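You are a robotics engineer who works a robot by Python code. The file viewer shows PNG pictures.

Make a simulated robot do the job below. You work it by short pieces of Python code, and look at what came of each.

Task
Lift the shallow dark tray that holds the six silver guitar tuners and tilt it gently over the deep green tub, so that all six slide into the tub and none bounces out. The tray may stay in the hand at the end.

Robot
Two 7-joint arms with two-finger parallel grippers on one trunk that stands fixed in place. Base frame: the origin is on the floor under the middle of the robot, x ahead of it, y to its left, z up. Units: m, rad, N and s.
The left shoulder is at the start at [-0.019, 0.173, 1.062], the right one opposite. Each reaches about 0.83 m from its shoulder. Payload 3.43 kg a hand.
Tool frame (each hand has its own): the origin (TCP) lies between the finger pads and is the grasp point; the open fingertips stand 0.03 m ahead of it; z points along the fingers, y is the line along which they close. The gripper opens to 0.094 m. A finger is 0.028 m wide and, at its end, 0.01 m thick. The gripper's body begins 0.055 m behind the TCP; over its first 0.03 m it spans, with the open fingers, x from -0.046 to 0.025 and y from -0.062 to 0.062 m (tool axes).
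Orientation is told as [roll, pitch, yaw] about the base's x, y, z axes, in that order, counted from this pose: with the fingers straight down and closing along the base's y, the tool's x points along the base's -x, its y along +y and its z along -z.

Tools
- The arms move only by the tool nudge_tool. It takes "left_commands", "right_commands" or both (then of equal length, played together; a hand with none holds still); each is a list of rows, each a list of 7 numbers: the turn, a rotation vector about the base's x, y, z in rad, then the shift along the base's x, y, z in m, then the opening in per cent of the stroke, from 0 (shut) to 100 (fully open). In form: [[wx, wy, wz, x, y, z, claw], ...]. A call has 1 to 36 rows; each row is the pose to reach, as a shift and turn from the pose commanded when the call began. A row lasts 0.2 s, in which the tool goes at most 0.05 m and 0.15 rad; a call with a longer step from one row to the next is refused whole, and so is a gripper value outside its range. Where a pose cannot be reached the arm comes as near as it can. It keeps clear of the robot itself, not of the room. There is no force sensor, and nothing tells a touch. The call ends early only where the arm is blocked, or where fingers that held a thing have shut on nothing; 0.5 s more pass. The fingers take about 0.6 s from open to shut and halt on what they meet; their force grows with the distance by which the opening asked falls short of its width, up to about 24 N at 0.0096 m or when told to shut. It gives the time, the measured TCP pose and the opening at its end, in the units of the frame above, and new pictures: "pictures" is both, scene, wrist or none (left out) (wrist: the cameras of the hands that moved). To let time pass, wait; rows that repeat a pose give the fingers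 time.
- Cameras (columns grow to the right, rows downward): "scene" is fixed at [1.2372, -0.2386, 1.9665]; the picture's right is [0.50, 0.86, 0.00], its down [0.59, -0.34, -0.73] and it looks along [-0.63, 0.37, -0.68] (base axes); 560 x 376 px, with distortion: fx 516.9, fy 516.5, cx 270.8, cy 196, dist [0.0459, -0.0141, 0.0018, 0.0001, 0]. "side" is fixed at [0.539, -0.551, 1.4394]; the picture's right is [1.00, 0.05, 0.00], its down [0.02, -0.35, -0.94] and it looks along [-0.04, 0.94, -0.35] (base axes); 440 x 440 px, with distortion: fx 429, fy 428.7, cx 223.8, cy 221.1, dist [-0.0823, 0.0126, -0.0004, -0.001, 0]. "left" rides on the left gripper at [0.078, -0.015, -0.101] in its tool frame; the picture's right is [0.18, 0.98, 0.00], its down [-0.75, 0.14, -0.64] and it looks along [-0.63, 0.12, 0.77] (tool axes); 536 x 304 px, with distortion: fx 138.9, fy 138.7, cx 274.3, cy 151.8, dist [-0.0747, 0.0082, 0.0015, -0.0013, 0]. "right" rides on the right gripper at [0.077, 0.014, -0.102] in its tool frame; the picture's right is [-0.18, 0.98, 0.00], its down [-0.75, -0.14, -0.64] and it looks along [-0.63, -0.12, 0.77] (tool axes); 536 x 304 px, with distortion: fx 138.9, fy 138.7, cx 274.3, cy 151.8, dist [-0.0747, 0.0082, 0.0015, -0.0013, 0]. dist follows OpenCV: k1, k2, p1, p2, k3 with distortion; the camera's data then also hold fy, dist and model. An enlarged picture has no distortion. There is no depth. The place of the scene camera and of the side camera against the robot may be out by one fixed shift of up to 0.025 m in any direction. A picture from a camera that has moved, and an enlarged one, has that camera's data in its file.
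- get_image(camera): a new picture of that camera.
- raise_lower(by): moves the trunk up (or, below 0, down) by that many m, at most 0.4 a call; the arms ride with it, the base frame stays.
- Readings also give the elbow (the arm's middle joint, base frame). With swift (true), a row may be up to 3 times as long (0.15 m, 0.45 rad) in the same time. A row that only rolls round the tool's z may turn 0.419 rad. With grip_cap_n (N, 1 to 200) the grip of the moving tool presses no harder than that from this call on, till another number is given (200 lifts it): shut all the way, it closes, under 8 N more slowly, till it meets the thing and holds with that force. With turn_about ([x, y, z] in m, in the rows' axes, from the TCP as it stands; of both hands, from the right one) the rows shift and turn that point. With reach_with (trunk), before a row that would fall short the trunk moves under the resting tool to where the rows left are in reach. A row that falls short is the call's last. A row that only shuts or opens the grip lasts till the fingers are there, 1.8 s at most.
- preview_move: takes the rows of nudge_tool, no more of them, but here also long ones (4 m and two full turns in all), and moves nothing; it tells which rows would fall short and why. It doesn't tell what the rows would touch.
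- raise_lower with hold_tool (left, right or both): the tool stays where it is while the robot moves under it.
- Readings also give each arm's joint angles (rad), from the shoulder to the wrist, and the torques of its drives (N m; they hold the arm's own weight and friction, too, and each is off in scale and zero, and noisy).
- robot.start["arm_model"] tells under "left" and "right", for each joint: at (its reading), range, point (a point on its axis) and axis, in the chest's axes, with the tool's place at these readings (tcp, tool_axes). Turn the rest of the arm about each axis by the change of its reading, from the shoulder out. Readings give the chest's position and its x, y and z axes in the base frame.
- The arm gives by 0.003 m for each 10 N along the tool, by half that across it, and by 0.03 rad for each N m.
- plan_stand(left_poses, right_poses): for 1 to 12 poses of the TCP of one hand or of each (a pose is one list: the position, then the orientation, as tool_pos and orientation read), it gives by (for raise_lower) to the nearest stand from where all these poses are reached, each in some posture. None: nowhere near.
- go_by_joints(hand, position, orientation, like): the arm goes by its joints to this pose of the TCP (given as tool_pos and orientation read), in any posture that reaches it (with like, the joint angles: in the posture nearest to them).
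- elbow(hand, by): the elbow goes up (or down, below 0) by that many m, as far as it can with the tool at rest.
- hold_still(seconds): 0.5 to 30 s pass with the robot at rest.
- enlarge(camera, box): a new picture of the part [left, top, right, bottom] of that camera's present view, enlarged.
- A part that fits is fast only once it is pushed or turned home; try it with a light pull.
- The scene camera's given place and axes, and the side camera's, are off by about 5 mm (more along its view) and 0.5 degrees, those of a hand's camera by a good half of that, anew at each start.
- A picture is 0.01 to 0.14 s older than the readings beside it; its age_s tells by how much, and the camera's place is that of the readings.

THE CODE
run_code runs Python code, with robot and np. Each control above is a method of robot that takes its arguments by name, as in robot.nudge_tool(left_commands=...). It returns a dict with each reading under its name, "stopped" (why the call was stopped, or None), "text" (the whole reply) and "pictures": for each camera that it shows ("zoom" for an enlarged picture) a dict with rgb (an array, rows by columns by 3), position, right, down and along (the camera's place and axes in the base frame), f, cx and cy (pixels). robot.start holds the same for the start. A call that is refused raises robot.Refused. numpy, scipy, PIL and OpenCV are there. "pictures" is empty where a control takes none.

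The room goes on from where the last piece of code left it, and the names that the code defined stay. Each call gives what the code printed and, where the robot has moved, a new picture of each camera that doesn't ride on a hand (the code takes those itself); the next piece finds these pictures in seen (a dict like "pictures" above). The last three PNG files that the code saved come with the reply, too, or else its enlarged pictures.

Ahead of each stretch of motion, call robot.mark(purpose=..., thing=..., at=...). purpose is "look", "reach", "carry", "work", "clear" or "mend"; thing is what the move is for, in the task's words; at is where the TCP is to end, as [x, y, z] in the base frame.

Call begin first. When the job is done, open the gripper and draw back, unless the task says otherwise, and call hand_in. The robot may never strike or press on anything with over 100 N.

Request:
begin()

```text
The code runs in /workdir/runs/start0.
time: 0.0
left_tool_pos: [0.193, 0.2272, 1.3107]
left_orientation: [0.0, 0.0, 0.0]
left_gripper_width: 0.0942
left_joint angles: [0.576, -0.415, 0.618, 1.491, -0.12, 1.927, -0.049]
left_joint torques: [-0.74, -3.28, 0.89, -5.82, -0.03, -0.03, -0.04]
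left_elbow: [-0.0734, 0.2105, 1.3784]
right_tool_pos: [0.2954, 0.0299, 1.31]
right_orientation: [0.001, 0.001, 0.0]
right_gripper_width: 0.0942
right_joint angles: [-1.155, 0.473, -0.492, 0.904, -0.103, 1.984, 0.646]
right_joint torques: [-2.77, -9.28, 0.53, -7.03, -0.03, 0.12, 0.06]
right_elbow: [0.086, -0.1229, 1.3628]
trunk travel left (down, up): [-0.335, 0.0]
chest position: [-0.0489, 0.0004, 1.0642]
chest axes: [[0.9978, 0.0, -0.0669], [0.0, 1.0, 0.0], [0.0669, 0.0, 0.9978]]
at 0 s; pictures: scene, side
```

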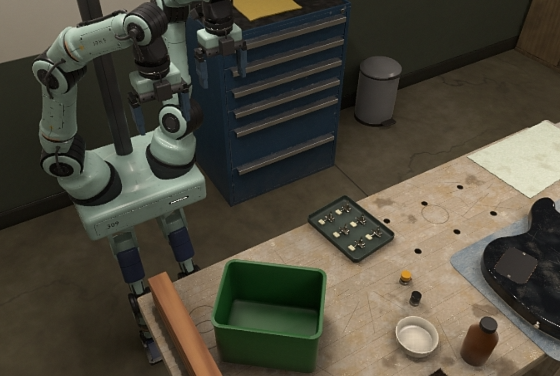

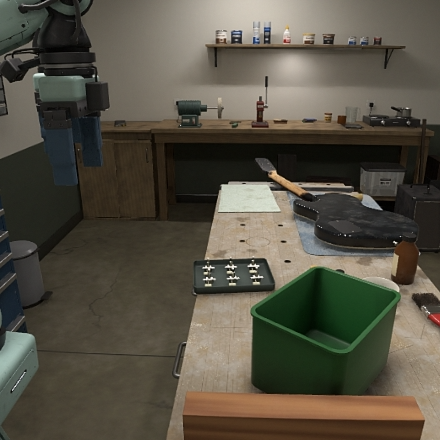

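```python
import pprint
s=robot.start
for k,v in s.items():
    if k=='pictures':
        for c,p in v.items():
            print(c,{kk:(vv if kk!='rgb' else vv.shape) for kk,vv in p.items()})
    else:
        print(k); pprint.pprint(v,width=160)
z1=robot.enlarge(camera='scene',box=[295,180,410,275])
z2=robot.enlarge(camera='side',box=[180,235,290,315])
z3=robot.enlarge(camera='scene',box=[180,240,350,376])
for z in (z1,z2,z3):
    print({kk:(vv if kk!='rgb' else vv.shape) for kk,vv in z['pictures']['zoom'].items()})
```

```text
stopped
None
text
('time: 0.0\n'
 'left_tool_pos: [0.193, 0.2272, 1.3107]\n'
 'left_orientation: [0.0, 0.0, 0.0]\n'
 'left_gripper_width: 0.0942\n'
 'left_joint angles: [0.576, -0.415, 0.618, 1.491, -0.12, 1.927, -0.049]\n'
 'left_joint torques: [-0.74, -3.28, 0.89, -5.82, -0.03, -0.03, -0.04]\n'
 'left_elbow: [-0.0734, 0.2105, 1.3784]\n'
 'right_tool_pos: [0.2954, 0.0299, 1.31]\n'
 'right_orientation: [0.001, 0.001, 0.0]\n'
 'right_gripper_width: 0.0942\n'
 'right_joint angles: [-1.155, 0.473, -0.492, 0.904, -0.103, 1.984, 0.646]\n'
 'right_joint torques: [-2.77, -9.28, 0.53, -7.03, -0.03, 0.12, 0.06]\n'
 'right_elbow: [0.086, -0.1229, 1.3628]\n'
 'trunk travel left (down, up): [-0.335, 0.0]\n'
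 'chest position: [-0.0489, 0.0004, 1.0642]\n'
 'chest axes: [[0.9978, 0.0, -0.0669], [0.0, 1.0, 0.0], [0.0669, 0.0, 0.9978]]')
time
0.0
left_tool_pos
[0.193, 0.2272, 1.3107]
left_orientation
[0.0, 0.0, 0.0]
left_gripper_width
0.0942
left_joint angles
[0.576, -0.415, 0.618, 1.491, -0.12, 1.927, -0.049]
left_joint torques
[-0.74, -3.28, 0.89, -5.82, -0.03, -0.03, -0.04]
left_elbow
[-0.0734, 0.2105, 1.3784]
right_tool_pos
[0.2954, 0.0299, 1.31]
right_orientation
[0.001, 0.001, 0.0]
right_gripper_width
0.0942
right_joint angles
[-1.155, 0.473, -0.492, 0.904, -0.103, 1.984, 0.646]
right_joint torques
[-2.77, -9.28, 0.53, -7.03, -0.03, 0.12, 0.06]
right_elbow
[0.086, -0.1229, 1.3628]
trunk travel left (down, up)
[-0.335, 0.0]
chest position
[-0.0489, 0.0004, 1.0642]
chest axes
[[0.9978, 0.0, -0.0669], [0.0, 1.0, 0.0], [0.0669, 0.0, 0.9978]]
scene {'position': array([ 1.2372, -0.2386,  1.9665]), 'right': array([0.5034, 0.864 , 0.    ]), 'down': array([ 0.5918, -0.3448, -0.7286]), 'along': array([-0.6295,  0.3668, -0.6849]), 'f': 516.9, 'cx': 270.8, 'cy': 196.0, 'fy': 516.5, 'dist': array([ 0.0459, -0.0141,  0.0018,  0.0001,  0.    ]), 'model': 'radial', 'age_s': 0.073, 'rgb': (376, 560, 3)}
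right {'position': array([0.217 , 0.0428, 1.4124]), 'right': array([1.826e-01, 9.832e-01, 2.000e-04]), 'down': array([ 0.7543, -0.1402,  0.6414]), 'along': array([ 0.6307, -0.117 , -0.7672]), 'f': 138.9, 'cx': 274.3, 'cy': 151.8, 'fy': 138.7, 'dist': array([-0.0747,  0.0082,  0.0015, -0.0013,  0.    ]), 'model': 'radial', 'age_s': 0.028, 'rgb': (304, 536, 3)}
left {'position': array([0.1156, 0.2115, 1.4119]), 'right': array([-1.853e-01,  9.827e-01, -5.000e-04]), 'down': array([0.7526, 0.1422, 0.643 ]), 'along': array([ 0.6319,  0.1188, -0.7659]), 'f': 138.9, 'cx': 274.3, 'cy': 151.8, 'fy': 138.7, 'dist': array([-0.0747,  0.0082,  0.0015, -0.0013,  0.    ]), 'model': 'radial', 'age_s': 0.04, 'rgb': (304, 536, 3)}
side {'position': array([ 0.539 , -0.551 ,  1.4394]), 'right': array([0.9989, 0.046 , 0.    ]), 'down': array([ 0.016 , -0.3465, -0.9379]), 'along': array([-0.0432,  0.9369, -0.3469]), 'f': 429.0, 'cx': 223.8, 'cy': 221.1, 'fy': 428.7, 'dist': array([-0.0823,  0.0126, -0.0004, -0.001 ,  0.    ]), 'model': 'radial', 'age_s': 0.109, 'rgb': (440, 440, 3)}
arm_model
{'left': {'at': [0.57648, -0.41539, 0.61872, 1.49086, -0.12113, 1.92615, -0.04904],
          'axis': [[0.0, 0.3429, 0.9394],
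                   [-0.545, 0.7876, -0.2875],
                   [0.3384, -0.1071, -0.9349],
                   [0.0009, 0.9935, -0.1135],
                   [-0.911, -0.046, -0.4099],
                   [-0.0489, 0.9988, -0.0034],
                   [-0.067, 0.0001, 0.9978]],
          'point': [[0.03, 0.1192, -0.1485],
                    [0.03, 0.1734, 0.0],
                    [-0.0027, 0.1838, 0.0904],
                    [-0.0457, 0.2093, 0.3134],
                    [0.0264, 0.2174, 0.3845],
                    [0.2108, 0.2267, 0.4675],
                    [0.2155, 0.2267, 0.3976]],
          'range': [[-2.25147, 2.25147],
                    [-1.46608, 2.05949],
                    [-2.56563, 2.56563],
                    [0.03491, 2.56563],
                    [-2.86234, 2.86234],
                    [-2.00713, 2.00713],
                    [-3.00197, 3.00197]],
          'slides': [False, False, False, False, False, False, False],
          'tcp': [0.2245, 0.2267, 0.2629],
          'tool_axes': [[-0.9978, -0.0001, -0.067], [-0.0001, 1.0, -0.0001], [0.067, -0.0001, -0.9978]]},
 'right': {'at': [-1.15454, 0.47351, -0.49218, 0.90426, -0.10297, 1.98496, 0.64507],
           'axis': [[0.0, 0.3429, -0.9394],
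                    [-0.9146, 0.3798, 0.1386],
                    [0.1844, 0.0866, 0.9791],
                    [-0.6361, 0.7699, 0.0517],
                    [0.7029, 0.5505, 0.4504],
                    [-0.6, 0.799, -0.0402],
                    [0.0668, 0.0, -0.9978]],
           'point': [[0.03, -0.1192, -0.1485],
                     [0.03, -0.1734, 0.0],
                     [0.0478, -0.1651, 0.0947],
                     [0.116, -0.1231, 0.3087],
                     [0.1717, -0.0821, 0.3832],
                     [0.3139, 0.0293, 0.4743],
                     [0.3186, 0.0293, 0.4045]],
           'range': [[-2.25147, 2.25147],
                     [-1.46608, 2.05949],
                     [-2.56563, 2.56563],
                     [0.03491, 2.56563],
                     [-2.86234, 2.86234],
                     [-2.00713, 2.00713],
                     [-3.00197, 3.00197]],
           'slides': [False, False, False, False, False, False, False],
           'tcp': [0.3276, 0.0293, 0.2698],
           'tool_axes': [[-0.9978, 0.0, -0.0668], [0.0, 1.0, 0.0], [0.0668, 0.0, -0.9978]]}}
{'position': array([ 1.2372, -0.2386,  1.9665]), 'right': array([0.5034, 0.864 , 0.    ]), 'down': array([ 0.5918, -0.3448, -0.7286]), 'along': array([-0.6295,  0.3668, -0.6849]), 'f': 2044.4, 'cx': -42.3, 'cy': 63.2, 'age_s': 0.073, 'rgb': (375, 560, 3)}
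{'position': array([ 0.539 , -0.551 ,  1.4394]), 'right': array([0.9989, 0.046 , 0.    ]), 'down': array([ 0.016 , -0.3465, -0.9379]), 'along': array([-0.0432,  0.9369, -0.3469]), 'f': 1705.3, 'cx': 174.8, 'cy': 4.3, 'age_s': 0.109, 'rgb': (440, 440, 3)}
{'position': array([ 1.2372, -0.2386,  1.9665]), 'right': array([0.5034, 0.864 , 0.    ]), 'down': array([ 0.5918, -0.3448, -0.7286]), 'along': array([-0.6295,  0.3668, -0.6849]), 'f': 1438.7, 'cx': 296.0, 'cy': -122.4, 'age_s': 0.073, 'rgb': (375, 560, 3)}
at 0 s; pictures: 002_zoom.png, 003_zoom.png, 004_zoom.png
```

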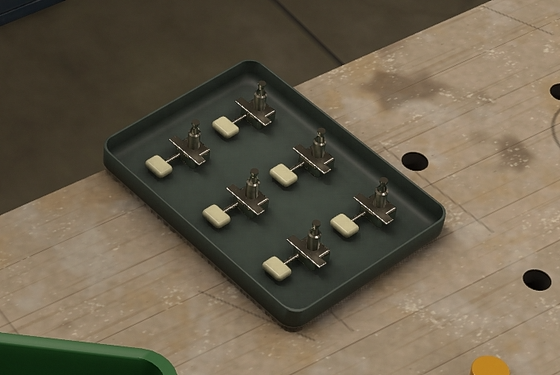

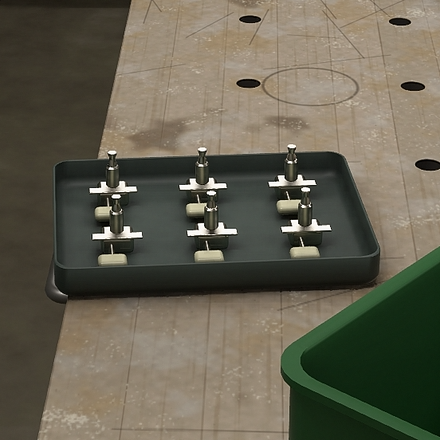

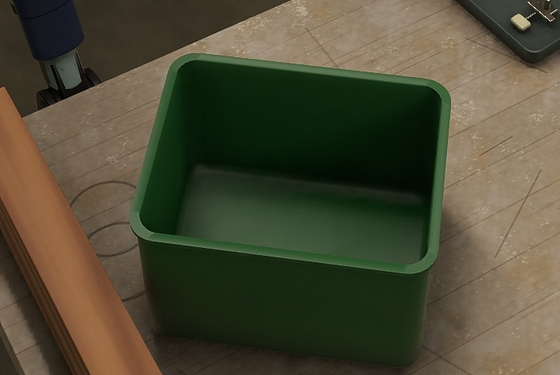

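```python
from PIL import Image
import cv2
def save(p,name,scale=1):
    im=Image.fromarray(p['rgb'] if isinstance(p,dict) else p)
    if scale!=1: im=im.resize((int(im.width*scale),int(im.height*scale)),Image.LANCZOS)
    im.save(name)
Z={}
Z['sc_tray']=z1['pictures']['zoom'];Z['sd_tray']=z2['pictures']['zoom'];Z['sc_tub']=z3['pictures']['zoom']
Z['sd_tub']=robot.enlarge(camera='side',box=[240,245,410,415])['pictures']['zoom']
save(s['pictures']['left'],'l.png',2);save(s['pictures']['right'],'r.png',2)
save(Z['sd_tub'],'sd_tub.png',2)
```

```text
at 0 s; pictures: l.png, r.png, sd_tub.png
```

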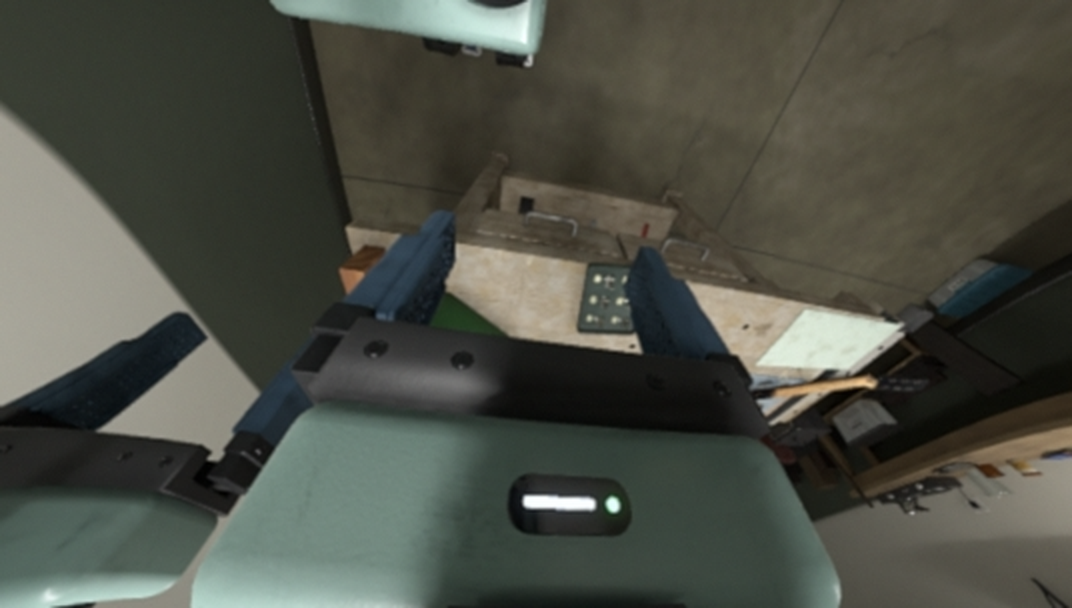

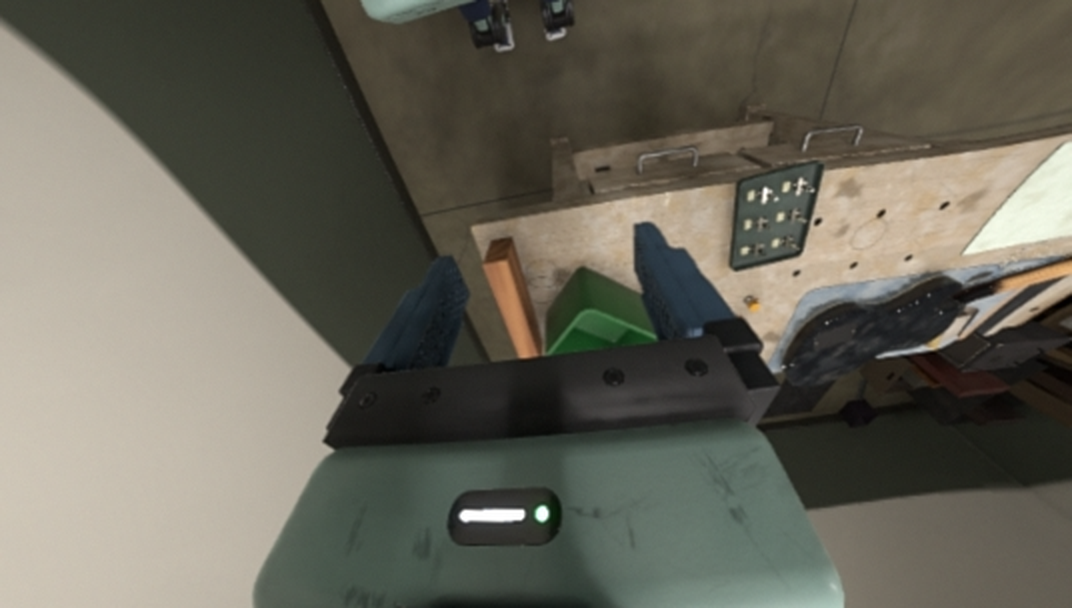

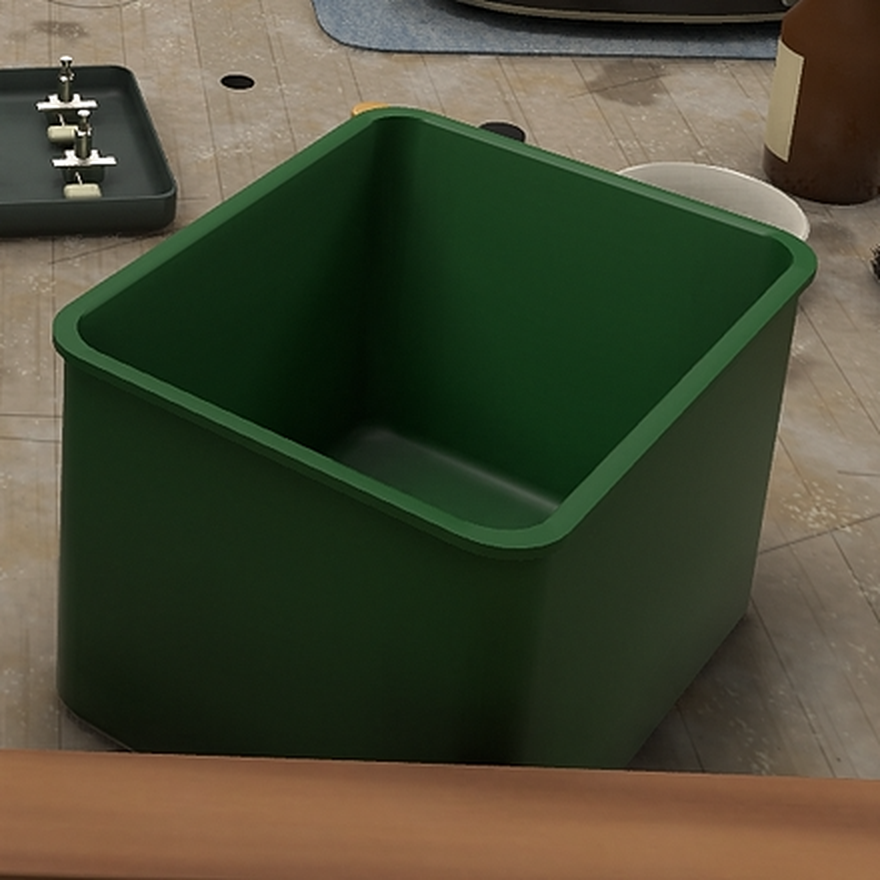

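```python
def ray(p,u,v):
    fx=p['f'];fy=p.get('fy',fx)
    if 'dist' in p:
        K=np.array([[fx,0,p['cx']],[0,fy,p['cy']],[0,0,1]])
        x,y=cv2.undistortPointsIter(np.array([[[u,v]]],float),K,np.array(p['dist']),None,None,(3,100,1e-9))[0,0]
    else:
        x=(u-p['cx'])/fx;y=(v-p['cy'])/fy
    d=np.array(p['along'])+x*np.array(p['right'])+y*np.array(p['down'])
    return np.array(p['position'],float),d/np.linalg.norm(d)
def proj(p,P):
    P=np.atleast_2d(P)-p['position']
    z=P@p['along'];x=P@p['right']/z;y=P@p['down']/z
    if 'dist' in p:
        k1,k2,p1,p2,k3=p['dist'];r2=x*x+y*y
        c=1+k1*r2+k2*r2**2+k3*r2**3
        x,y=x*c+2*p1*x*y+p2*(r2+2*x*x),y*c+p1*(r2+2*y*y)+2*p2*x*y
    return np.stack([p['f']*x+p['cx'],p.get('fy',p['f'])*y+p['cy']],-1)
def tri(*obs):
    A=np.zeros((3,3));b=np.zeros(3);R=[]
    for p,u,v in obs:
        o,d=ray(p,u,v);M=np.eye(3)-np.outer(d,d);A+=M;b+=M@o;R.append((o,M))
    X=np.linalg.solve(A,b)
    return X,[round(float(np.linalg.norm(M@(X-o))),4) for o,M in R]
def onz(p,u,v,z):
    o,d=ray(p,u,v);return o+d*(z-o[2])/d[2]
np.set_printoptions(precision=4,suppress=True,linewidth=160)
a,b=Z['sc_tray'],Z['sd_tray']
for n,A,B in [('near -y',(105,149),(57,267)),('near +y',(250,61),(57,163)),('far +y',(445,210),(340,153)),('far -y',(293,311),(378,255)),
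   ('hole1',(414.5,161),(248.5,83.5)),('hole2',(537,280),(429,165)),
   ('post1',(261,82),(112,153)),('post2',(321,129),(202,150)),('post3',(383,179),(292,146)),('post4',(194,121),(116,196)),('post5',(254,170),(212,193)),('post6',(316,221),(306,189))]:
    print(n,*tri((a,*A),(b,*B)))
a,b=Z['sc_tub'],Z['sd_tub']
for n,A,B in [('c1',(176,57),(54/2,335/2)),('c2',(446,86),(395/2,108/2)),('c3',(432,267),(816/2,256/2)),('c4',(135,232),(525/2,548/2))]:
    print(n,*tri((a,*A),(b,*B)))
Z['r_tray']=robot.enlarge(camera='right',box=[345,70,435,145])['pictures']['zoom']
Z['sd_tray2']=robot.enlarge(camera='side',box=[170,245,243,318])['pictures']['zoom']
Z['sc_tray2']=robot.enlarge(camera='scene',box=[285,185,378,247])['pictures']['zoom']
for k in ['r_tray','sd_tray2','sc_tray2']: save(Z[k],k+'.png',2)
```

```text
near -y [0.4237 0.3554 0.9368] [0.0038, 0.0038]
near +y [0.4075 0.4924 0.9414] [0.0054, 0.0054]
far +y [0.5981 0.5144 0.9446] [0.0077, 0.0077]
far -y [0.6153 0.3738 0.9426] [0.0071, 0.0071]
hole1 [0.5489 0.5204 0.9754] [0.0134, 0.0134]
hole2 [0.663  0.5433 0.9223] [0.0068, 0.0068]
post1 [0.4461 0.4715 0.9606] [0.0066, 0.0066]
post2 [0.5053 0.479  0.9607] [0.0068, 0.0068]
post3 [0.5651 0.4848 0.9621] [0.0066, 0.0066]
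post4 [0.454  0.4081 0.9607] [0.0062, 0.0062]
post5 [0.5136 0.4156 0.9608] [0.0067, 0.0067]
post6 [0.5727 0.4225 0.9616] [0.0068, 0.0068]
c1 [0.5507 0.0496 1.0661] [0.0064, 0.0064]
c2 [0.6865 0.2183 1.068 ] [0.0074, 0.0074]
c3 [0.8142 0.1173 1.065 ] [0.009, 0.009]
c4 [ 0.6798 -0.0498  1.0643] [0.0065, 0.0065]
at 0 s; pictures: r_tray.png, sd_tray2.png, sc_tray2.png
```

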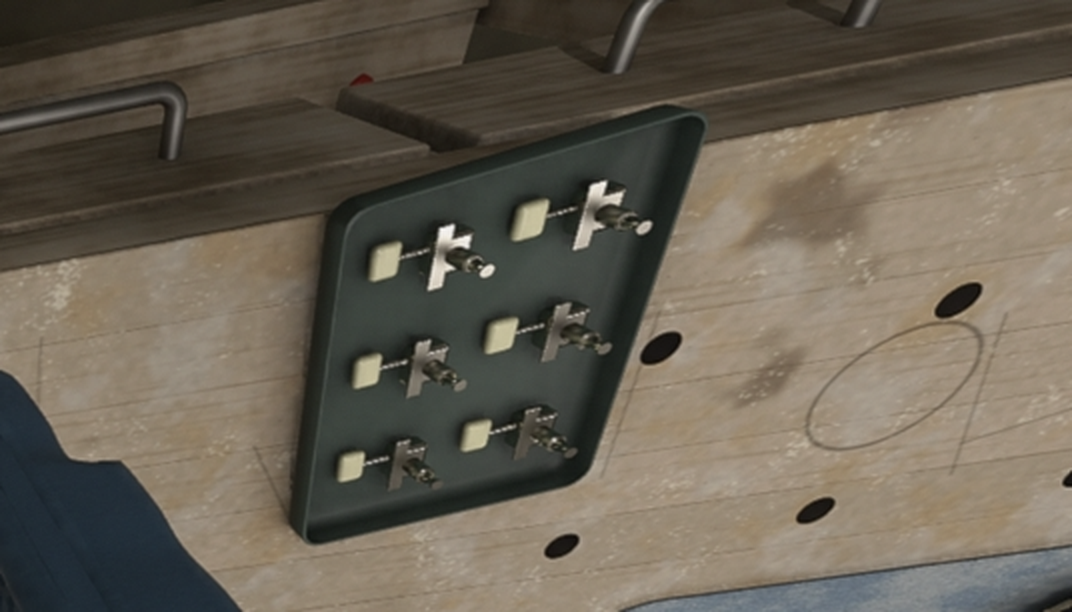

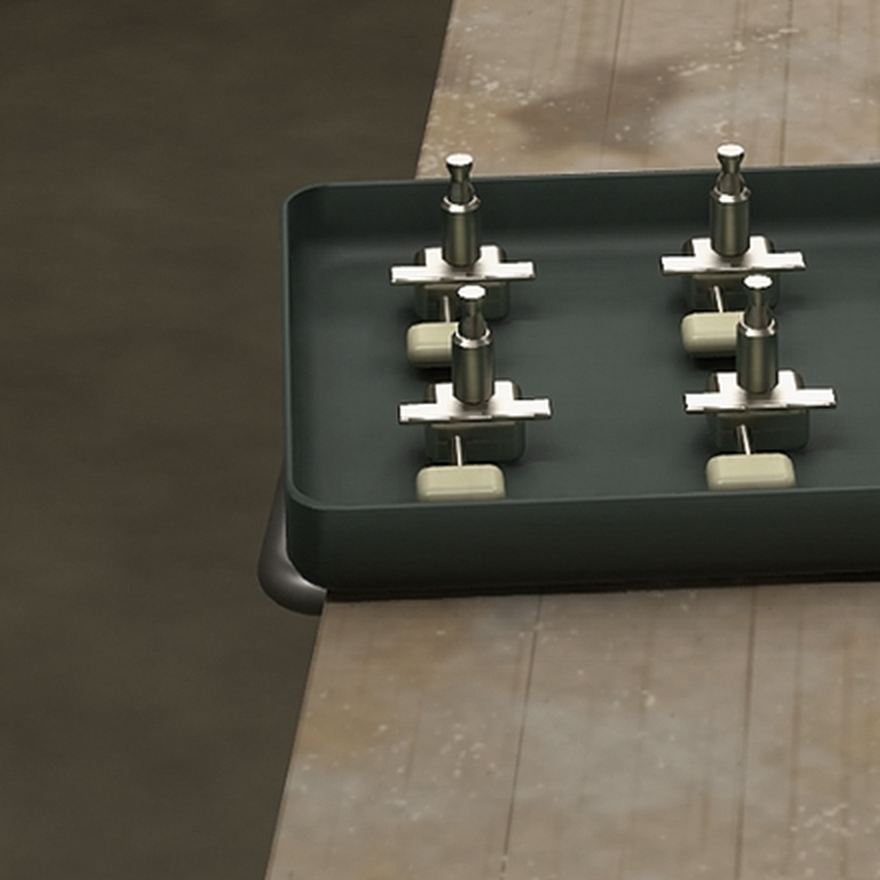

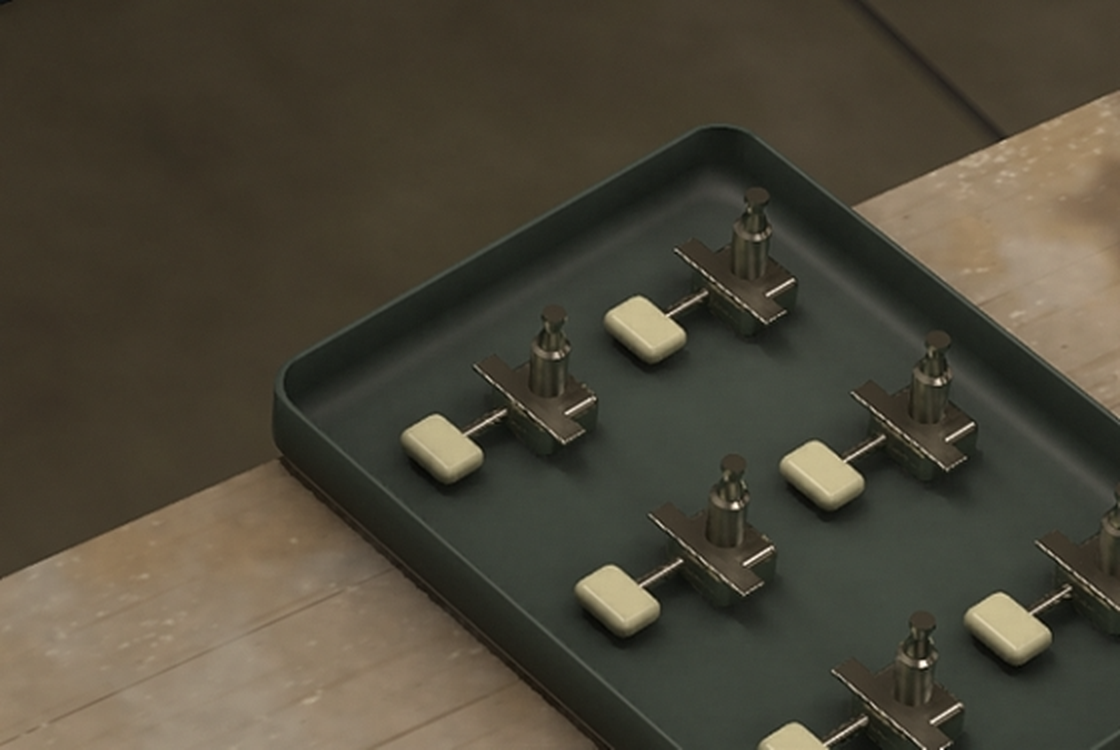

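```python
Z['l_tray']=robot.enlarge(camera='left',box=[262,122,352,173])['pictures']['zoom']
Z['sd_f']=robot.enlarge(camera='side',box=[20,85,130,195])['pictures']['zoom']
Z['sc_f']=robot.enlarge(camera='scene',box=[110,30,270,145])['pictures']['zoom']
for k in ['l_tray','sd_f','sc_f']: save(Z[k],k+'.png',2)
```

```text
at 0 s; pictures: l_tray.png, sd_f.png, sc_f.png
```

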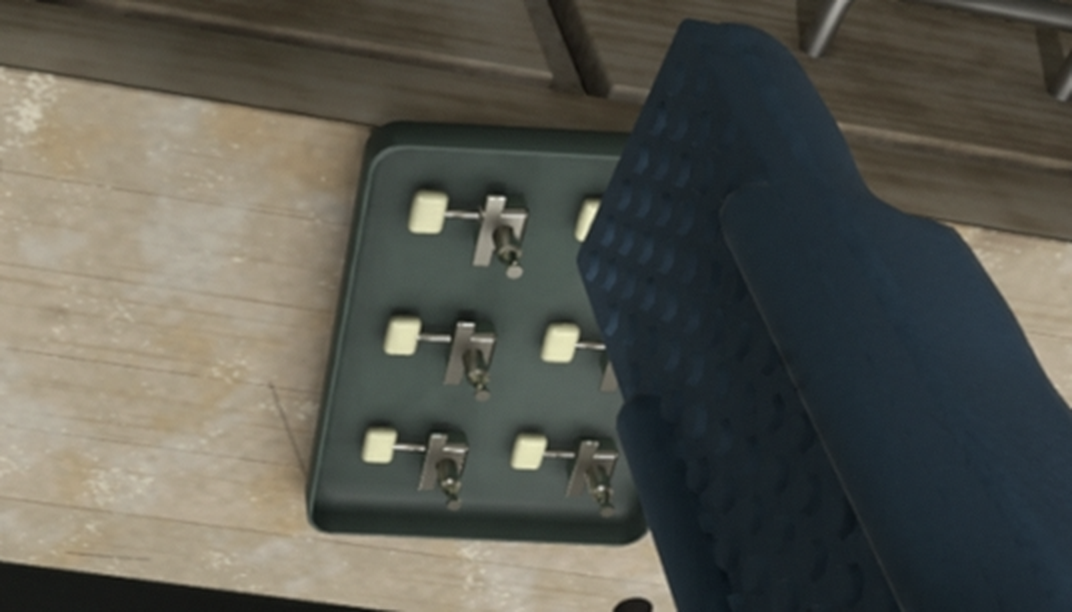

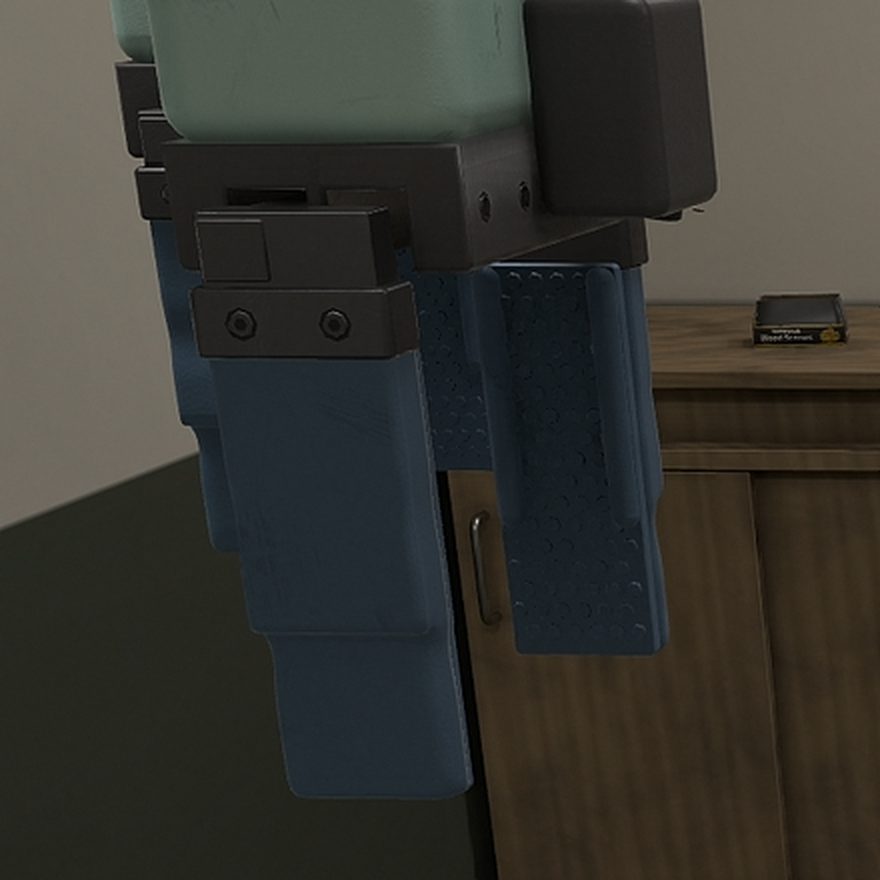

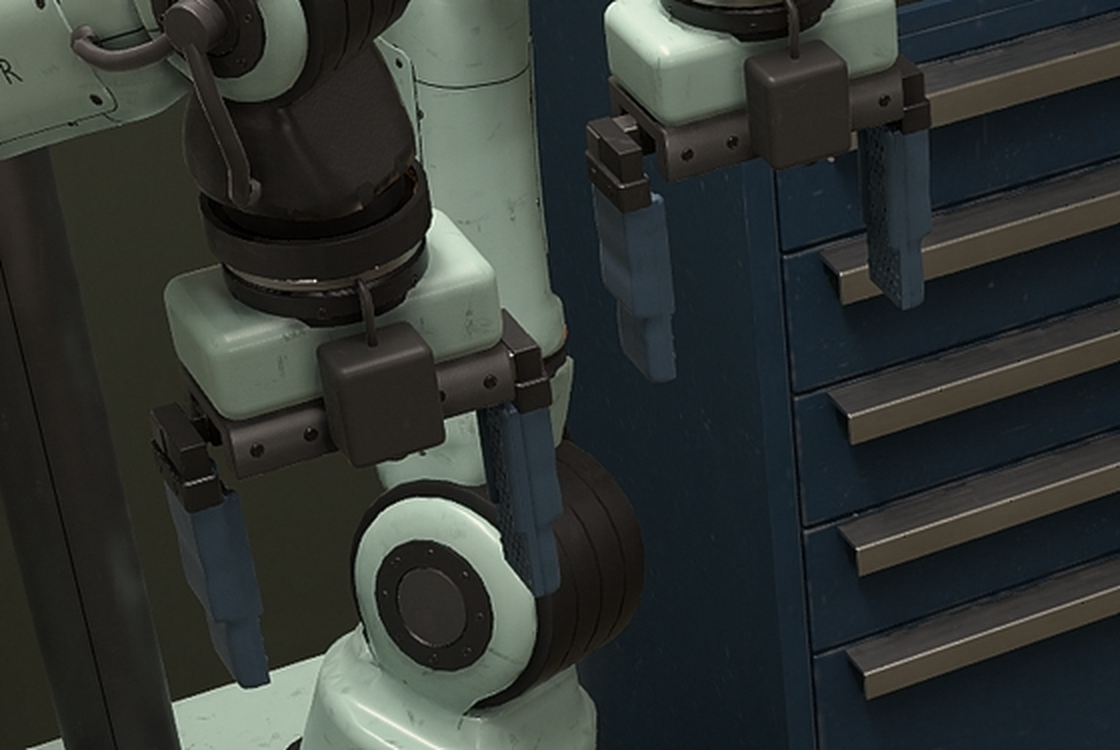

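```python
from scipy.optimize import least_squares
from scipy.spatial.transform import Rotation as Rot
h=lambda u,v:((u+.5)/2-.5,(v+.5)/2-.5)
camof=lambda k:k.split('_')[0]
OBS=[]
def add(k,d,two=True):
    for n,uv in d.items(): OBS.append((k,n,h(*uv) if two else uv))
add('r_tray',dict(p1=(643,227),p2=(604,348),p3=(571,453),p4=(487,271),p5=(460,385),p6=(437,484),h1=(660,348),h2=(562,546),h3=(958,300),h4=(815,510)))
add('l_tray',dict(p4=(514,271),p5=(482,395),p6=(454,503),p3=(607,511)))
add('sd_tray2',dict(p1=(459,160),p2=(730,151),p4=(471,292),p5=(758,282)))
add('sc_tray2',dict(p1=(756,196),p2=(937,340),p4=(554,314),p5=(733,463),p6=(922,621)))
add('sc_tray',dict(h1=(414.5,161),h2=(537,280),p3=(383.5,180)),False)
add('sd_tray',dict(h2=(429,165),h3=(248.5,83.5),h4=(413,86.5),p3=(292,146),p6=(306,189)),False)
add('sd_f',dict(rpm=(517,653),rpp=(657,654)))
add('sc_f',dict(rmp=(270,684),rpp=(538,597),lmp=(677,378),lpp=(905,310)))
KN=dict(rpm=[.2954-.014,.0299+.0471,1.28],rpp=[.2954+.014,.0299+.0471,1.28],rmp=[.2954+.014,.0299-.0471,1.28],lmp=[.193+.014,.2272-.0471,1.2807],lpp=[.193+.014,.2272+.0471,1.2807])
for k,n,uv in OBS:
    if n in KN: print(k,n,uv,proj(Z[k],KN[n]))
def corr(p,c):
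    q=dict(p);R=Rot.from_rotvec(c[3:]).as_matrix()
    q['position']=p['position']+c[:3]
    for a in('right','down','along'): q[a]=R@p[a]
    return q
def BA(cams):
    names=sorted({n for k,n,uv in OBS})
    X0=np.array([KN[n] if n in KN else tri(*[(Z[k],*uv) for k,m,uv in OBS if m==n])[0] for n in names])
    nc=len(cams)
    def unpack(x):
        sh=x[:3];C={c:x[3+6*i:9+6*i].copy() for i,c in enumerate(cams)}
        return sh,C,x[3+6*nc:].reshape(-1,3)
    def f(x):
        sh,C,X=unpack(x);r=list(sh/0.012)
        for c in cams:
            fx=c in('sc','sd')
            r+=list(C[c][:3]/(0.004 if fx else 0.002))+list(C[c][3:]/(0.006 if fx else 0.004))
            if fx: C[c][:3]+=sh
        for k,n,uv in OBS:
            p=corr(Z[k],C[camof(k)]);P=X[names.index(n)]
            r+=list((proj(p,P)[0]-uv)/0.7)
        for n in KN:
            if n in names: r+=list((X[names.index(n)]-KN[n])/0.0015)
        return np.array(r)
    o=least_squares(f,np.r_[np.zeros(3+6*nc),X0.ravel()])
    sh,C,X=unpack(o.x);sd=np.sqrt(np.diag(np.linalg.inv(o.jac.T@o.jac)))[3+6*nc:].reshape(-1,3)
    for c in('sc','sd'):C[c][:3]+=sh
    print('cost',o.cost,len(o.fun)-len(o.x),sh);[print(c,C[c]) for c in C]
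    for n,x,e in zip(names,X,sd):print(n,x,e)
    return C,dict(zip(names,X))
C,PT=BA(['sc','sd','l','r'])
```

```text
sd_f rpm (258.25, 326.25) [[227.3237 356.3155]]
sd_f rpp (328.25, 326.75) [[296.5977 357.1066]]
sc_f rmp (134.75, 341.75) [[132.41   355.3573]]
sc_f rpp (268.75, 298.25) [[262.201  313.9115]]
sc_f lmp (338.25, 188.75) [[334.6057 203.6102]]
sc_f lpp (452.25, 154.75) [[445.5015 170.504 ]]
cost 5.831176630434328 44 [-0.008   0.0035 -0.0114]
sc [-0.0064  0.0017 -0.0115 -0.0037 -0.0023  0.0024]
sd [-0.0105  0.0057 -0.0127 -0.0011  0.0009  0.0075]
l [ 0.0009  0.0005  0.0007  0.0011 -0.0023 -0.001 ]
r [ 0.0004  0.0007  0.0004 -0.0006  0.0006 -0.0013]
h1 [0.5201 0.5482 0.9031] [0.002  0.003  0.0032]
h2 [0.6485 0.5482 0.9034] [0.0024 0.003  0.0032]
h3 [0.5199 0.6882 0.9033] [0.0022 0.0041 0.0036]
h4 [0.6482 0.688  0.9037] [0.0026 0.0042 0.0037]
lmp [0.2066 0.1788 1.2805] [0.0013 0.0009 0.001 ]
lpp [0.207  0.2744 1.2808] [0.0013 0.0011 0.0011]
p1 [0.432  0.4737 0.9428] [0.0017 0.0025 0.0027]
p2 [0.4913 0.4811 0.943 ] [0.0018 0.0025 0.0027]
p3 [0.5508 0.4886 0.9436] [0.0019 0.0026 0.0027]
p4 [0.4401 0.4106 0.9425] [0.0016 0.0021 0.0025]
p5 [0.4995 0.4179 0.9429] [0.0017 0.0022 0.0026]
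p6 [0.5588 0.4254 0.9432] [0.0019 0.0023 0.0026]
rmp [ 0.3095 -0.0181  1.2796] [0.0013 0.001  0.0011]
rpm [0.2815 0.0771 1.2801] [0.001  0.0014 0.0009]
rpp [0.3091 0.0782 1.2799] [0.001  0.0009 0.0009]
at 0 s; pictures: none, as the robot has not moved
```

```python
ZC={k:corr(p,C[camof(k)]) for k,p in Z.items()}
zb=0.9033
for k,pts in dict(sd_tray2=[(452,0),(416,175),(326,600),(266,878)],sc_tray2=[(0,579),(278,459),(855,207),(1118,93)],r_tray=[(2,272),(322,228),(706,143),(1070,78)],l_tray=[(2,66),(370,125)]).items():
    print(k,[onz(ZC[k],*h(*uv),zb) for uv in pts])
def rrect(cx,cy,yaw,a,b,r,z,n=12,m=30):
    P=[]
    cs=[(a-r,b-r),(-(a-r),b-r),(-(a-r),-(b-r)),(a-r,-(b-r))]
    for i,(x,y) in enumerate(cs):
        for t in np.linspace(i*np.pi/2,(i+1)*np.pi/2,n):P.append((x+r*np.cos(t),y+r*np.sin(t)))
    P=np.array(P+[P[0]]);c,s_=np.cos(yaw),np.sin(yaw)
    return np.c_[cx+c*P[:,0]-s_*P[:,1],cy+s_*P[:,0]+c*P[:,1],np.full(len(P),z)]
def dpoly(Q,uv):
    A=Q[:-1];B=Q[1:];d=B-A;t=np.clip(((uv-A)*d).sum(1)/((d*d).sum(1)+1e-12),0,1)
    e=uv-(A+t[:,None]*d);n=np.linalg.norm(e,axis=1);i=n.argmin()
    return n[i]*np.sign(d[i,0]*e[i,1]-d[i,1]*e[i,0])
rim=[('sc_tray2',h(*u)) for u in [(300,357),(500,236),(680,133),(720,125),(760,142),(1000,325),(1110,411),(281,385),(310,420),(500,587),(660,735)]]
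rim+=[('sd_tray2',h(*u)) for u in [(285,220),(288,470),(298,497),(340,507),(860,488),(340,183),(860,166),(297,192)]]
rim+=[('r_tray',h(*u)) for u in [(380,200),(520,158),(680,114),(703,135),(650,305),(595,465),(560,488),(330,541),(306,520),(345,240)]]
rim+=[('l_tray',h(*u)) for u in [(400,147),(600,157),(370,180),(313,505),(340,531),(620,544)]]
rim+=[('sd_tray',u) for u in [(362,205),(320,152.5),(350,258)]]
o=least_squares(lambda x:[dpoly(proj(ZC[k],rrect(*x)),np.array(u)) for k,u in rim],[0.5,0.435,0.12,0.1,0.07,0.012,0.925])
TR=o.x;print('tray',TR,np.round(o.fun,1))
tub=[('sd_tub',h(*u)) for u in [(80,322),(200,232),(370,126),(400,116),(440,124),(600,178),(770,236),(792,256),(770,285),(660,400),(555,515),(515,529),(470,521),(280,437),(100,350)]]
tub+=[('sc_tub',u) for u in [(192,60),(300,72),(425,87),(441,102),(435,180),(427,252),(410,265),(280,248),(152,232),(140,215),(160,137),(178,70)]]
o=least_squares(lambda x:[dpoly(proj(ZC[k],rrect(*x)),np.array(u)) for k,u in tub],[0.67,0.085,0.9,0.1,0.075,0.012,1.05])
TB=o.x;print('tub inner',TB,np.round(o.fun,1))
def overlay(p,polys,name,sc=2):
    im=cv2.resize(p['rgb'],None,fx=sc,fy=sc,interpolation=cv2.INTER_CUBIC).copy()
    for P in polys:
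        Q=(proj(p,P)+.5)*sc-.5
        cv2.polylines(im,[np.round(Q*16).astype(np.int32)],False,(255,60,60),1,cv2.LINE_AA,4)
    save(im,name)
bot=TR.copy();bot[6]=zb
overlay(ZC['sd_tray'],[rrect(*TR),rrect(*bot)],'a.png')
overlay(ZC['sc_tray'],[rrect(*TR),rrect(*bot)],'b.png')
overlay(ZC['sc_tub'],[rrect(*TB)],'c.png')
```

```text
sd_tray2 [array([0.4138, 0.6518, 0.9033]), array([0.4145, 0.5483, 0.9033]), array([0.4154, 0.351 , 0.9033]), array([0.4157, 0.2515, 0.9033])]
sc_tray2 [array([0.4162, 0.2777, 0.9033]), array([0.4165, 0.3531, 0.9033]), array([0.4161, 0.5198, 0.9033]), array([0.4162, 0.6004, 0.9033])]
r_tray [array([0.4137, 0.1968, 0.9033]), array([0.421 , 0.3526, 0.9033]), array([0.4138, 0.5213, 0.9033]), array([0.4146, 0.6707, 0.9033])]
l_tray [array([0.4129, 0.216 , 0.9033]), array([0.4124, 0.3526, 0.9033])]
tray [0.497  0.4379 0.1286 0.0992 0.0741 0.0123 0.9235] [-1.3  1.5  1.6 -0.3 -2.   0.1  0.3 -0.9 -1.7 -1.5  1.5 -1.6 -0.8  0.8  0.4  0.5  0.7  0.5  0.4  1.8  1.8 -0.  -1.1  1.4  1.4  0.6 -0.3  0.7  0.7  0.1 -0.8
  0.4  0.2 -0.2  0.9 -0.5 -0.2  0.7]
tub inner [0.67   0.0854 0.9013 0.1065 0.0815 0.0176 1.0504] [-0.7  1.3 -1.5  0.8  0.9  0.7  0.5  0.8 -0.5 -0.1  2.1  1.2  0.8  1.8 -0.4  1.3  0.1 -0.4 -0.5 -0.1 -0.9 -0.4 -2.  -1.1 -1.1 -1.1 -0.2]
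at 0 s; pictures: a.png, b.png, c.png
```

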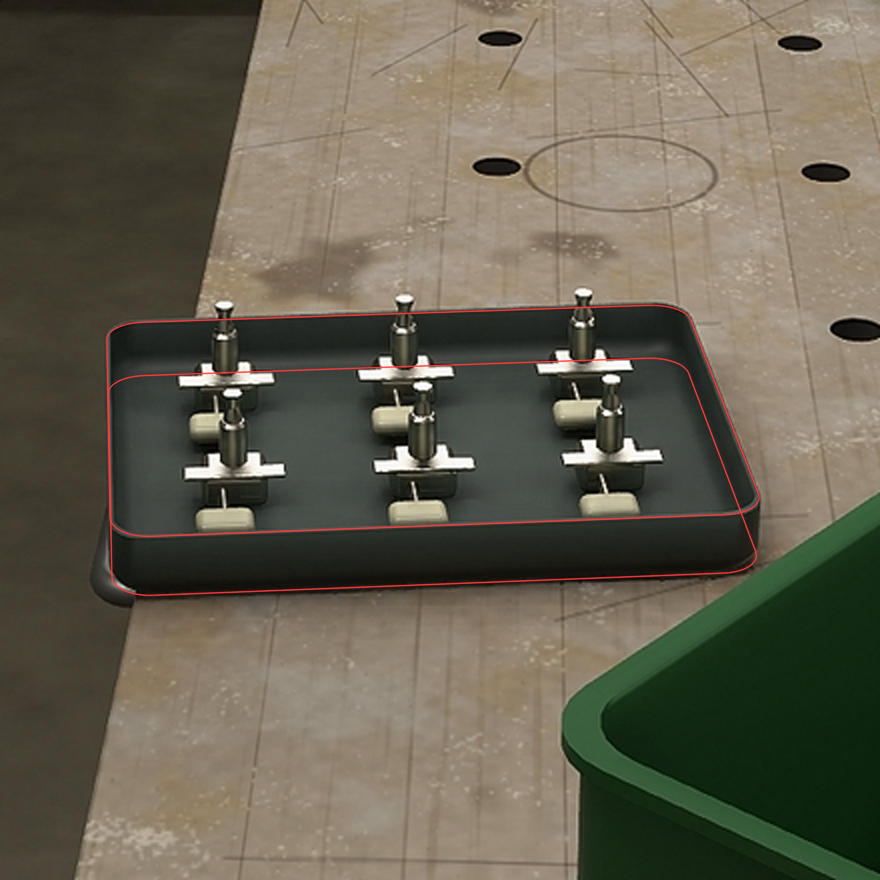

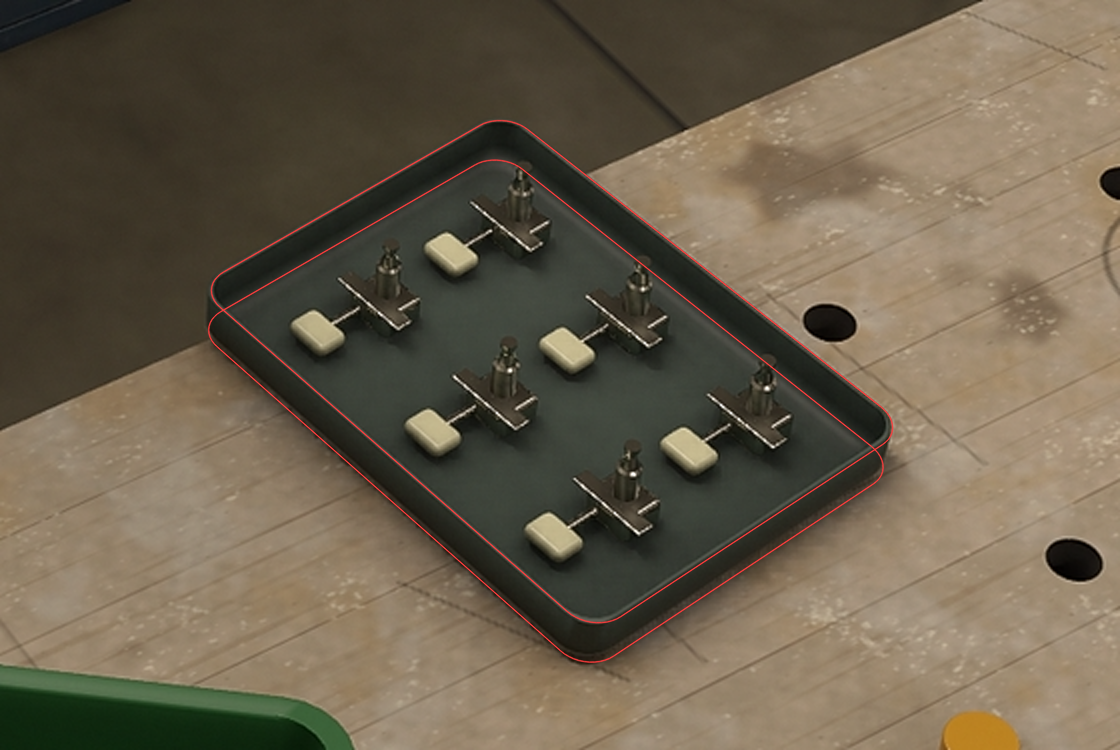

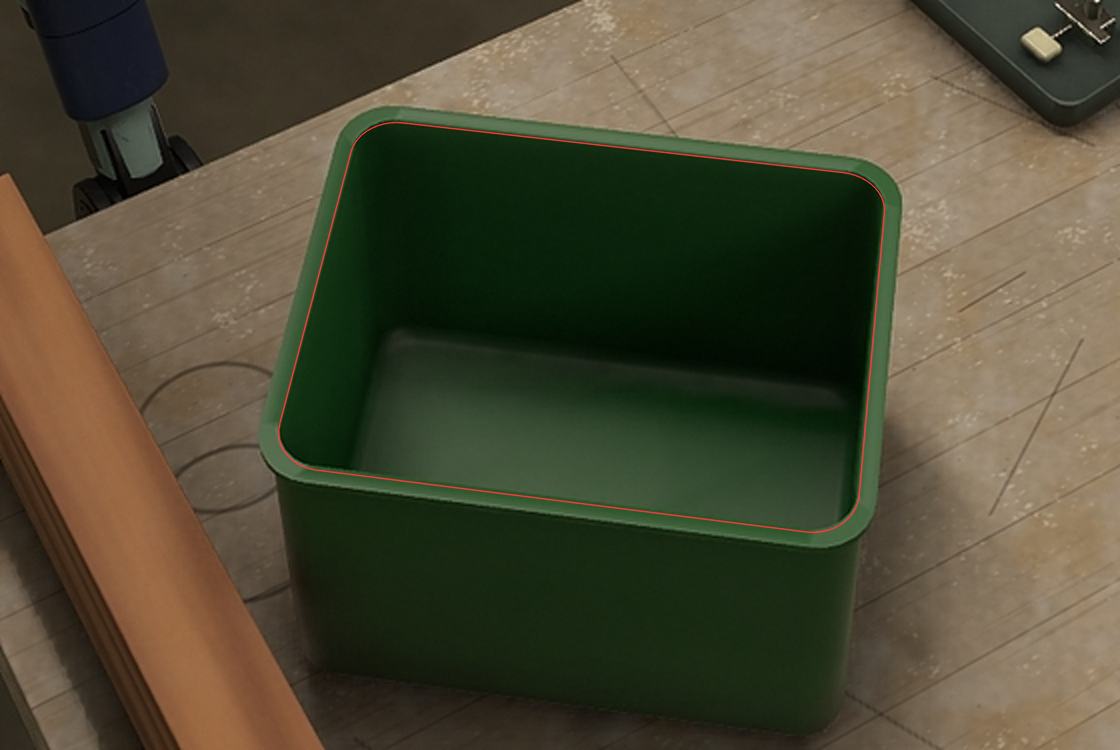

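```python
AM=s['arm_model']
CP=np.array(s['chest position']);CA=np.array(s['chest axes']).T
R0=np.diag([-1.,1,-1])
def o2R(o): return Rot.from_euler('xyz',o).as_matrix()@R0
def R2o(R): return Rot.from_matrix(R@R0.T).as_euler('xyz')
def rv(a,t):
    a=np.array(a,float);a/=np.linalg.norm(a);K=np.array([[0,-a[2],a[1]],[a[2],0,-a[0]],[-a[1],a[0],0]])
    return np.eye(3)+np.sin(t)*K+(1-np.cos(t))*K@K
def fk(q,hand='left',pts=False):
    m=AM[hand];R=np.eye(3);t=np.zeros(3);J=[];A=[]
    for i in range(7):
        p=np.array(m['point'][i]);J.append(CP+CA@(R@p+t));A.append(CA@R@np.array(m['axis'][i]))
        Ri=rv(m['axis'][i],q[i]-m['at'][i]);t=t+R@(p-Ri@p);R=R@Ri
    P=CP+CA@(R@np.array(m['tcp'])+t);RR=CA@R@np.array(m['tool_axes']).T
    return (P,RR,np.array(J),np.array(A)) if pts else (P,RR)
q0=np.array(s['left_joint angles'])
print(fk(q0,pts=True));print(fk(s['right_joint angles'],'right',True)[2])
for z in (0.94,1.10):
  for x in (0.5,0.55,0.58,0.62,0.66,0.70,0.75):
    r=robot.plan_stand(left_poses=[[x,0.173,z,0,0,0]]);print(x,z,r['text'][:200])
```

```text
(array([0.1926, 0.227 , 1.3114]), array([[-1.0001,  0.0001, -0.0011],
       [ 0.0001,  1.    , -0.0016],
       [ 0.0011, -0.0016, -1.0001]]), array([[-0.0289,  0.1196,  0.914 ],
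       [-0.019 ,  0.1738,  1.0622],
       [-0.0455,  0.1842,  1.1546],
       [-0.0735,  0.2098,  1.38  ],
       [ 0.0033,  0.218 ,  1.4461],
       [ 0.1928,  0.2273,  1.5165],
       [ 0.1928,  0.2272,  1.4464]]), array([[ 0.0628,  0.3429,  0.9373],
       [-0.5626,  0.7878, -0.2505],
       [ 0.2749, -0.1075, -0.9555],
       [-0.0069,  0.9934, -0.1138],
       [-0.9365, -0.0463, -0.3477],
       [-0.0488,  0.9988, -0.0016],
       [ 0.0011,  0.0016,  1.0001]]))
[[-0.0289 -0.1188  0.914 ]
 [-0.019  -0.173   1.0622]
 [ 0.0051 -0.1647  1.1555]
 [ 0.0874 -0.1228  1.3645]
 [ 0.1479 -0.0818  1.4352]
 [ 0.2958  0.0296  1.5167]
 [ 0.2959  0.0297  1.4468]]
0.5 0.94 by: 0.0
0.55 0.94 by: 0.0
0.58 0.94 by: None
0.62 0.94 by: None
0.66 0.94 by: None
0.7 0.94 by: None
0.75 0.94 by: None
0.5 1.1 by: 0.0
0.55 1.1 by: None
0.58 1.1 by: None
0.62 1.1 by: None
0.66 1.1 by: None
0.7 1.1 by: None
0.75 1.1 by: None
at 0 s; pictures: scene, side
```

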